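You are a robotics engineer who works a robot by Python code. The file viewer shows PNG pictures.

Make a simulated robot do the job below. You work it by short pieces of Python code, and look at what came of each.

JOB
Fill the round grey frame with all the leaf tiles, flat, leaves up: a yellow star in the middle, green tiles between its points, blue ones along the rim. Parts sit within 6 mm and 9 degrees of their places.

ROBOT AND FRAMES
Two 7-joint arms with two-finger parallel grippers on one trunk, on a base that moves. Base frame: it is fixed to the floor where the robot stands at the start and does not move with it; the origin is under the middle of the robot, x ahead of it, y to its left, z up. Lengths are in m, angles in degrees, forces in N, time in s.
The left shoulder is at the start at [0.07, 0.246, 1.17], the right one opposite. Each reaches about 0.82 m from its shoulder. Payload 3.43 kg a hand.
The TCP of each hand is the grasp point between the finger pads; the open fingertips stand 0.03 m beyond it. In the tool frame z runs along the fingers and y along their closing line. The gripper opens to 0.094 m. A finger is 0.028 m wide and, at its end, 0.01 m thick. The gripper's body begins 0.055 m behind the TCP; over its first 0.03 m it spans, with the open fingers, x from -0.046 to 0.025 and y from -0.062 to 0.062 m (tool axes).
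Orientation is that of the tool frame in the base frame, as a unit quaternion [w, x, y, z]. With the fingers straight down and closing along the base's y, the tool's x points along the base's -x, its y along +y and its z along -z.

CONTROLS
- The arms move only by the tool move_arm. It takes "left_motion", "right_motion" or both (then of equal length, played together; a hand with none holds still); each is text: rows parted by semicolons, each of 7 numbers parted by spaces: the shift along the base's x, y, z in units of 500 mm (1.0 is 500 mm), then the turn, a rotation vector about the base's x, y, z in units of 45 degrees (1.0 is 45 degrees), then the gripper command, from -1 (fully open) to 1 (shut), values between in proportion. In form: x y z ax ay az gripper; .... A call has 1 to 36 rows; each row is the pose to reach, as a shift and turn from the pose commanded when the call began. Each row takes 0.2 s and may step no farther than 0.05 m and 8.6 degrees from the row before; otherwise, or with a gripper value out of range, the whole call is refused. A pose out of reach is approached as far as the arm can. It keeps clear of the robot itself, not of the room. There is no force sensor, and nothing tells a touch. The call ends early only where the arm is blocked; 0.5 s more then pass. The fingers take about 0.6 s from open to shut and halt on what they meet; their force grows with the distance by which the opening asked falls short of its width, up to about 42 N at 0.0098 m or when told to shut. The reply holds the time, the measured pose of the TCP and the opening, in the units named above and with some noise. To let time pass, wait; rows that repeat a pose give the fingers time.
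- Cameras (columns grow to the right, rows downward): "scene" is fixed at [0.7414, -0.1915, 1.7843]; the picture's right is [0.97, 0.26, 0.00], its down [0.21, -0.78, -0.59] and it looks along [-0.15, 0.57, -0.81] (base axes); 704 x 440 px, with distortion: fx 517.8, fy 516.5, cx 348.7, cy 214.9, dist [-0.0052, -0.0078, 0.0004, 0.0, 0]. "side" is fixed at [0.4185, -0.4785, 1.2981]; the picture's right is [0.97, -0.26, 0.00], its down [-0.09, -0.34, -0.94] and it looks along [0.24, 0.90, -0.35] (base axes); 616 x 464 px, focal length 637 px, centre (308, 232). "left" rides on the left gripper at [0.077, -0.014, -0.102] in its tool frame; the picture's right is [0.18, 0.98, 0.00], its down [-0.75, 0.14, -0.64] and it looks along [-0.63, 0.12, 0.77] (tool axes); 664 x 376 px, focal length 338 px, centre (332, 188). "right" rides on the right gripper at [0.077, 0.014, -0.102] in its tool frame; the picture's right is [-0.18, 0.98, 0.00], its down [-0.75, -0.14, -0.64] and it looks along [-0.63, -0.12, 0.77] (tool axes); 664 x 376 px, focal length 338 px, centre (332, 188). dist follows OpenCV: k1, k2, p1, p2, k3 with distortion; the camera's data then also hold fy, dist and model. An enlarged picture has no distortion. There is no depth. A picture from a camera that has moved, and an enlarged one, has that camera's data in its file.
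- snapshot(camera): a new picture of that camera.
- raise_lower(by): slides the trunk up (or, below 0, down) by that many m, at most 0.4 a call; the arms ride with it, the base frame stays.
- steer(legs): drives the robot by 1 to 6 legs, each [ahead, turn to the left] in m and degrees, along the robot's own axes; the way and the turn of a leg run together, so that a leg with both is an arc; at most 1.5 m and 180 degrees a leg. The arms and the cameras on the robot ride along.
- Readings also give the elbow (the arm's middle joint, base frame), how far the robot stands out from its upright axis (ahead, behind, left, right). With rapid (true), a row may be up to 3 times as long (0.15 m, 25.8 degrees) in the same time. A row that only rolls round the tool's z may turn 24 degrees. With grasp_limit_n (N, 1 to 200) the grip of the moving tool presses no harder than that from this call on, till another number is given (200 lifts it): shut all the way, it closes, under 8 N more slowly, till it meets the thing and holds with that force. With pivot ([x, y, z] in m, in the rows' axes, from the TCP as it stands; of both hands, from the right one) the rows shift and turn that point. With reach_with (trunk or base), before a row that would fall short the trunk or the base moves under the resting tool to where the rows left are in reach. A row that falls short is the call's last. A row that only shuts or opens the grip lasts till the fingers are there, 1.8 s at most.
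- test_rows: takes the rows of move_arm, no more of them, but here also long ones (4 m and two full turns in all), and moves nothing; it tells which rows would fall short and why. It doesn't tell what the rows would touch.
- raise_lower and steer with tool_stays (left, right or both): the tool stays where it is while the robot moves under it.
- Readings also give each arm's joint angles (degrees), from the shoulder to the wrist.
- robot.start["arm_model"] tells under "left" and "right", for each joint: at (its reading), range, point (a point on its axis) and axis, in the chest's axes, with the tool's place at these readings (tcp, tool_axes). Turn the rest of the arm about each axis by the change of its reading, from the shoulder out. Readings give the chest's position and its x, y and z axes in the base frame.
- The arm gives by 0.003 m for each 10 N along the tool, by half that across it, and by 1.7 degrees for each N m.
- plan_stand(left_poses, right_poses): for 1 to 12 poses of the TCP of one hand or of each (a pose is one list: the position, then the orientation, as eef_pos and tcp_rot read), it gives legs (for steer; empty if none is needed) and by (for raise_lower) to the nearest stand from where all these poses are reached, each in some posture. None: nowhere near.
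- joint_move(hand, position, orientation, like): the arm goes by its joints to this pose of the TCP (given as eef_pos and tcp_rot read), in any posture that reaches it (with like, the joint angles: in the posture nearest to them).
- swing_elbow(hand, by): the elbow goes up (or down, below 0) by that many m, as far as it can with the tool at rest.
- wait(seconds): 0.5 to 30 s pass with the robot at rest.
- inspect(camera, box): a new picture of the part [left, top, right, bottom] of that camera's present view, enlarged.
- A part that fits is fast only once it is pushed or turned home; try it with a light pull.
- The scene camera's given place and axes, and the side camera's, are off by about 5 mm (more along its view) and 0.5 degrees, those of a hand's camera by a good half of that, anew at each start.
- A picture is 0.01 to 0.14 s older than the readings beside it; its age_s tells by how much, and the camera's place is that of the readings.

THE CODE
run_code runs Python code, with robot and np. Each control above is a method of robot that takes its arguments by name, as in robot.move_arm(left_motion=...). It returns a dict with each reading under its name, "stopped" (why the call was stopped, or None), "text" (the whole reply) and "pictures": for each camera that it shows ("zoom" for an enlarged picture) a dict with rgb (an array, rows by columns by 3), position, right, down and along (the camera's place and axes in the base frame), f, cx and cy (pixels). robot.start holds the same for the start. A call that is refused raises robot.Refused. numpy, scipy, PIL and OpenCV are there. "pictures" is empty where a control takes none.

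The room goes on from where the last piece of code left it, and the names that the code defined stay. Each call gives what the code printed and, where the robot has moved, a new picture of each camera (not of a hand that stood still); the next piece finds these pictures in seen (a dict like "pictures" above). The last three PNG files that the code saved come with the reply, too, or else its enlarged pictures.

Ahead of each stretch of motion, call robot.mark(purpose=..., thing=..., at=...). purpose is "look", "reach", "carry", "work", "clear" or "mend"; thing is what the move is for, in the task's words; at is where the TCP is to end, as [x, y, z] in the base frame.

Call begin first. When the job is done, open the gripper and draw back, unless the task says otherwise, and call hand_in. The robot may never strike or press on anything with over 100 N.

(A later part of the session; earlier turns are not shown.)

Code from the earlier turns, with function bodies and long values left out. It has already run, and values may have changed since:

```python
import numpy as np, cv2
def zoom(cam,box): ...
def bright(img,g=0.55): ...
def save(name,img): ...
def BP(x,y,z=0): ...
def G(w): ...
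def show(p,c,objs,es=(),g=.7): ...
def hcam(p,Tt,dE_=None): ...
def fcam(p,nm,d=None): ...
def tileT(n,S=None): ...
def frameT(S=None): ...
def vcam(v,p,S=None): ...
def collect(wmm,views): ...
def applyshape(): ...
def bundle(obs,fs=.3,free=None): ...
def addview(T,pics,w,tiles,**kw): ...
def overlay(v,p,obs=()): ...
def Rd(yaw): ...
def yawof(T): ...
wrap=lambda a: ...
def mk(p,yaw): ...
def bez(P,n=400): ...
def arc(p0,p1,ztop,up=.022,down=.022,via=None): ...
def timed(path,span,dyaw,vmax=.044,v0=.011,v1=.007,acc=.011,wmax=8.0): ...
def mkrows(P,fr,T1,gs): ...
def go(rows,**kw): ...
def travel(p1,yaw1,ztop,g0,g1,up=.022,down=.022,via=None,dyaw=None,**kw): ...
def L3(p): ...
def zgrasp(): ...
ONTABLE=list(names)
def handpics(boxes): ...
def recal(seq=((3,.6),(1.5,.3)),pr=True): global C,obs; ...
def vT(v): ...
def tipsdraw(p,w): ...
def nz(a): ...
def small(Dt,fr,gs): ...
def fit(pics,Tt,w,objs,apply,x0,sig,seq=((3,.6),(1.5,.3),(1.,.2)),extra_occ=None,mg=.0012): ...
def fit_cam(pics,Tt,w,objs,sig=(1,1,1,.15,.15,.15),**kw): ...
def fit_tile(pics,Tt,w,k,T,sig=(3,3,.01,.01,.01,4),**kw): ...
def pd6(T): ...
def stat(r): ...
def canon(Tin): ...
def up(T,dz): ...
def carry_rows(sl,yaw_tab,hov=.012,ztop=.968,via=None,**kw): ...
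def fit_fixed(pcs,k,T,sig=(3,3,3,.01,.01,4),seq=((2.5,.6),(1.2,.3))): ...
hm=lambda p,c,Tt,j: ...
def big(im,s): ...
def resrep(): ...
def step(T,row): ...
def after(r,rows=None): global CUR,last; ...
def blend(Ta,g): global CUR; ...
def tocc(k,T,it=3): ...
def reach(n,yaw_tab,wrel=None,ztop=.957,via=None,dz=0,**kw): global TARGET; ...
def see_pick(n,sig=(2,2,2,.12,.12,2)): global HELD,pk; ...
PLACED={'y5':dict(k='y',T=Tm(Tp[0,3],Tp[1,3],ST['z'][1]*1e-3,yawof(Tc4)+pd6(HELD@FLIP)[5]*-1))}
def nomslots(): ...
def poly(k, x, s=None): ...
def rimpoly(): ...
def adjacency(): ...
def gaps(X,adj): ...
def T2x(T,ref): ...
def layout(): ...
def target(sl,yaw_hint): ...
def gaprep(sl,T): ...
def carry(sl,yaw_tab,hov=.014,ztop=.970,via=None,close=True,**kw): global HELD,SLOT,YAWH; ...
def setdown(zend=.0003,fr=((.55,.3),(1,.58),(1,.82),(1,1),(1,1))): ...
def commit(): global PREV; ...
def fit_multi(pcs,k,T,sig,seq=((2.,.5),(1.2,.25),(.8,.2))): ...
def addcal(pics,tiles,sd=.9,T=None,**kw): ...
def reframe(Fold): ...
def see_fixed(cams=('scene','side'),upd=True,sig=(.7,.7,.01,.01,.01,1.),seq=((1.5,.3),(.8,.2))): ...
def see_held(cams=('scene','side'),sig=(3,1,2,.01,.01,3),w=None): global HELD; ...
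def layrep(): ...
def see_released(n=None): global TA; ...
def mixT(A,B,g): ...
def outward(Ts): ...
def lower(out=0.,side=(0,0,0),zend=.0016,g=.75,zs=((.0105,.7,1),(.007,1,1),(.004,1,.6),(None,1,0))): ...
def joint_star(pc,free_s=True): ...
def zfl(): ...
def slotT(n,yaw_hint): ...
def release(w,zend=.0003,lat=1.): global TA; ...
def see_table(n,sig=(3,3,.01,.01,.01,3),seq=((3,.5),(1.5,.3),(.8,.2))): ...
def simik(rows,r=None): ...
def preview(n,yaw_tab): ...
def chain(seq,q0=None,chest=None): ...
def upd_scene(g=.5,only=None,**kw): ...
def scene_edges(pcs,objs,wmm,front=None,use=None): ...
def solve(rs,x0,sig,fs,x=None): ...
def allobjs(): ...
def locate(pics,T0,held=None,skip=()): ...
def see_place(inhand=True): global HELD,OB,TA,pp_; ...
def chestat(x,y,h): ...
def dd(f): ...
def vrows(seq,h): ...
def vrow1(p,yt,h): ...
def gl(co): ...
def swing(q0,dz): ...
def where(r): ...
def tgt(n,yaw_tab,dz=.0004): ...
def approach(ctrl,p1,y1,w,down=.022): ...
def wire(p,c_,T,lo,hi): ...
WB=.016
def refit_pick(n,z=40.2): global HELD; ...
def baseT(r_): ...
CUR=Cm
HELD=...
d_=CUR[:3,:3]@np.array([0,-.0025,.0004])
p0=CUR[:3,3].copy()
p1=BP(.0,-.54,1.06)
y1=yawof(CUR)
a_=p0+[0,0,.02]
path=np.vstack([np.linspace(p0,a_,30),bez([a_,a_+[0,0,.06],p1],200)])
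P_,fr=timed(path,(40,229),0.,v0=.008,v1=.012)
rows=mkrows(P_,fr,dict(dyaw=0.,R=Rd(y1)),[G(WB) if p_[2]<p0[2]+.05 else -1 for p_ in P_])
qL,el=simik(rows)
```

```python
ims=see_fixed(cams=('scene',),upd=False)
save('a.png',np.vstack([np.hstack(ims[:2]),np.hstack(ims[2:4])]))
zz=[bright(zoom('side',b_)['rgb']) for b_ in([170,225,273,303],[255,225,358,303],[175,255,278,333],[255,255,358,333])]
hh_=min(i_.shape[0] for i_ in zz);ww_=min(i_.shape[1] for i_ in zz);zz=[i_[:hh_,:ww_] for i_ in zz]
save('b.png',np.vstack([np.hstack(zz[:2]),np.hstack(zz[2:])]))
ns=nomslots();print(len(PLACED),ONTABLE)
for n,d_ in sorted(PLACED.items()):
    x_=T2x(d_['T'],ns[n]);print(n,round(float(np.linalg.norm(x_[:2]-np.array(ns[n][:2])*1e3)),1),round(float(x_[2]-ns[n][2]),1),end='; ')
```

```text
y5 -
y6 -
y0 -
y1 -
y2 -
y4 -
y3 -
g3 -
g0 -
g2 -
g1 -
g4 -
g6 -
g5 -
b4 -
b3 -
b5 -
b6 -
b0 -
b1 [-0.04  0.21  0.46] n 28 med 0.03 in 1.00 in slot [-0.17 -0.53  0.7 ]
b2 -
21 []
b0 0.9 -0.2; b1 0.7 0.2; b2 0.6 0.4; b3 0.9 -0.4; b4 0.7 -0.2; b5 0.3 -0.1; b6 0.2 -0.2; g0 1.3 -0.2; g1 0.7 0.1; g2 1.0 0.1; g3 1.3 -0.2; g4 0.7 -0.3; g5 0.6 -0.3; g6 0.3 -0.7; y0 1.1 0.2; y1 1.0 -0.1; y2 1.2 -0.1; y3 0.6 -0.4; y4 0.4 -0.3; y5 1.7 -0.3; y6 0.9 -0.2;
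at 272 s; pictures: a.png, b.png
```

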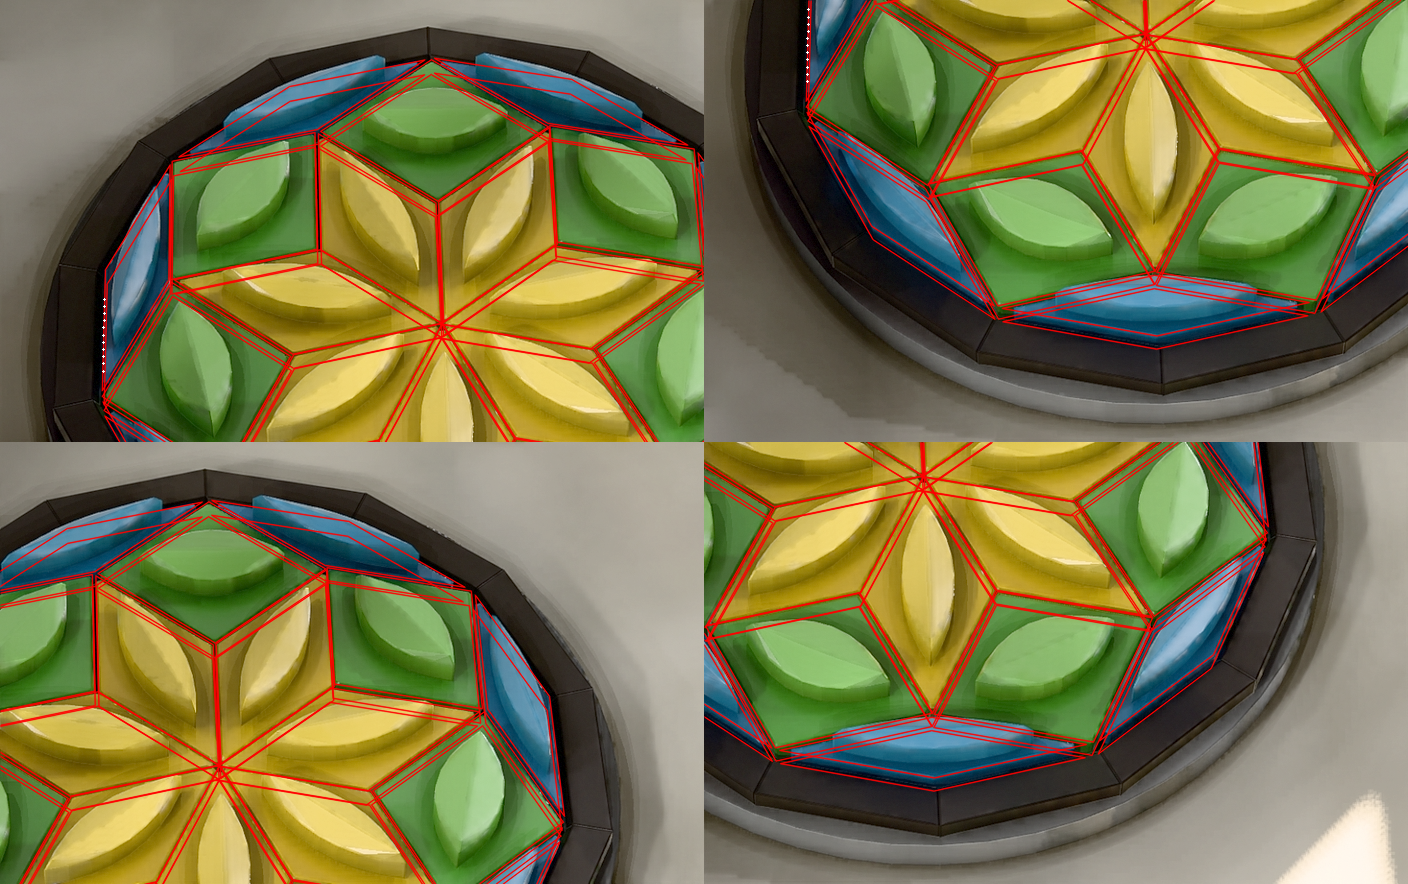

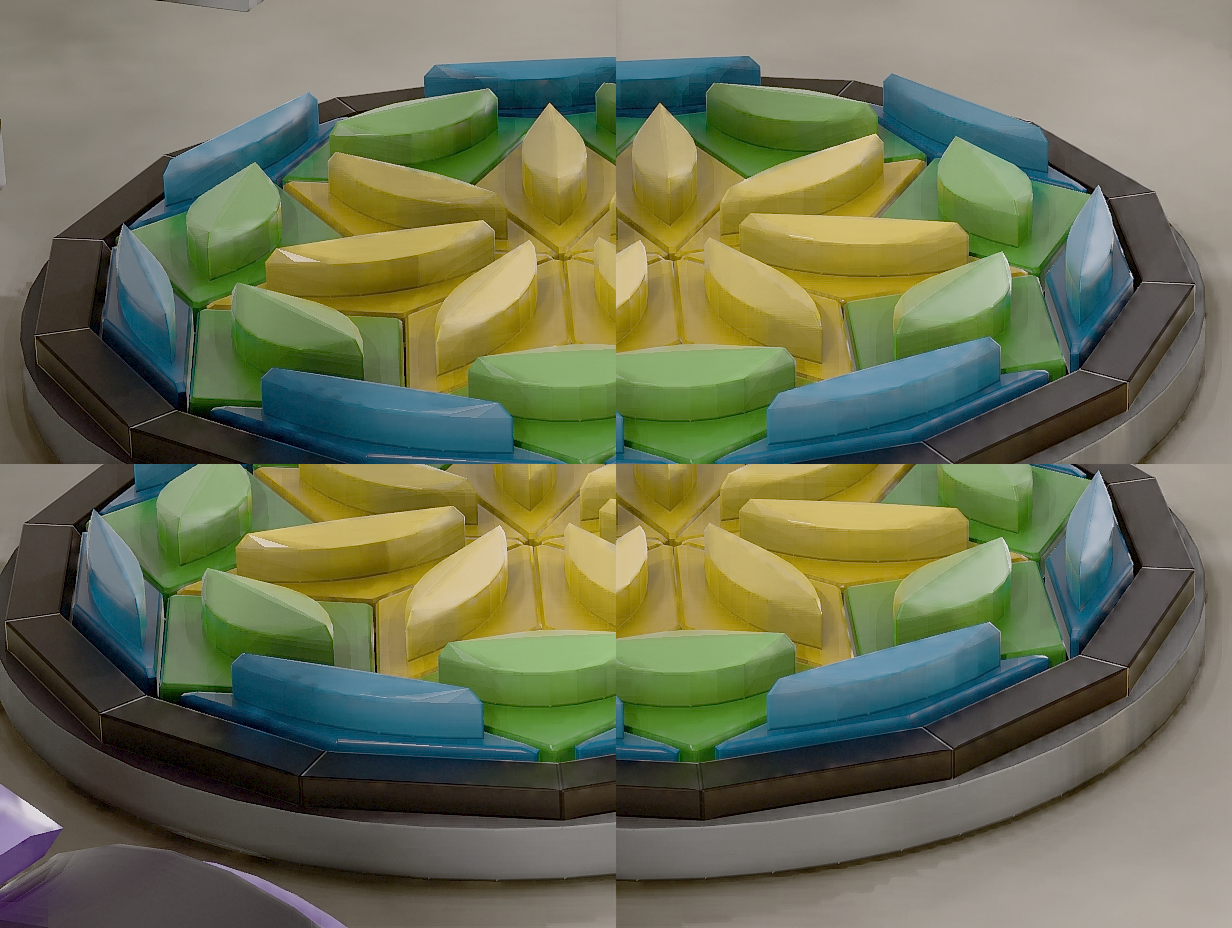

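Request:
hand_in()

```text
Handed in.
```

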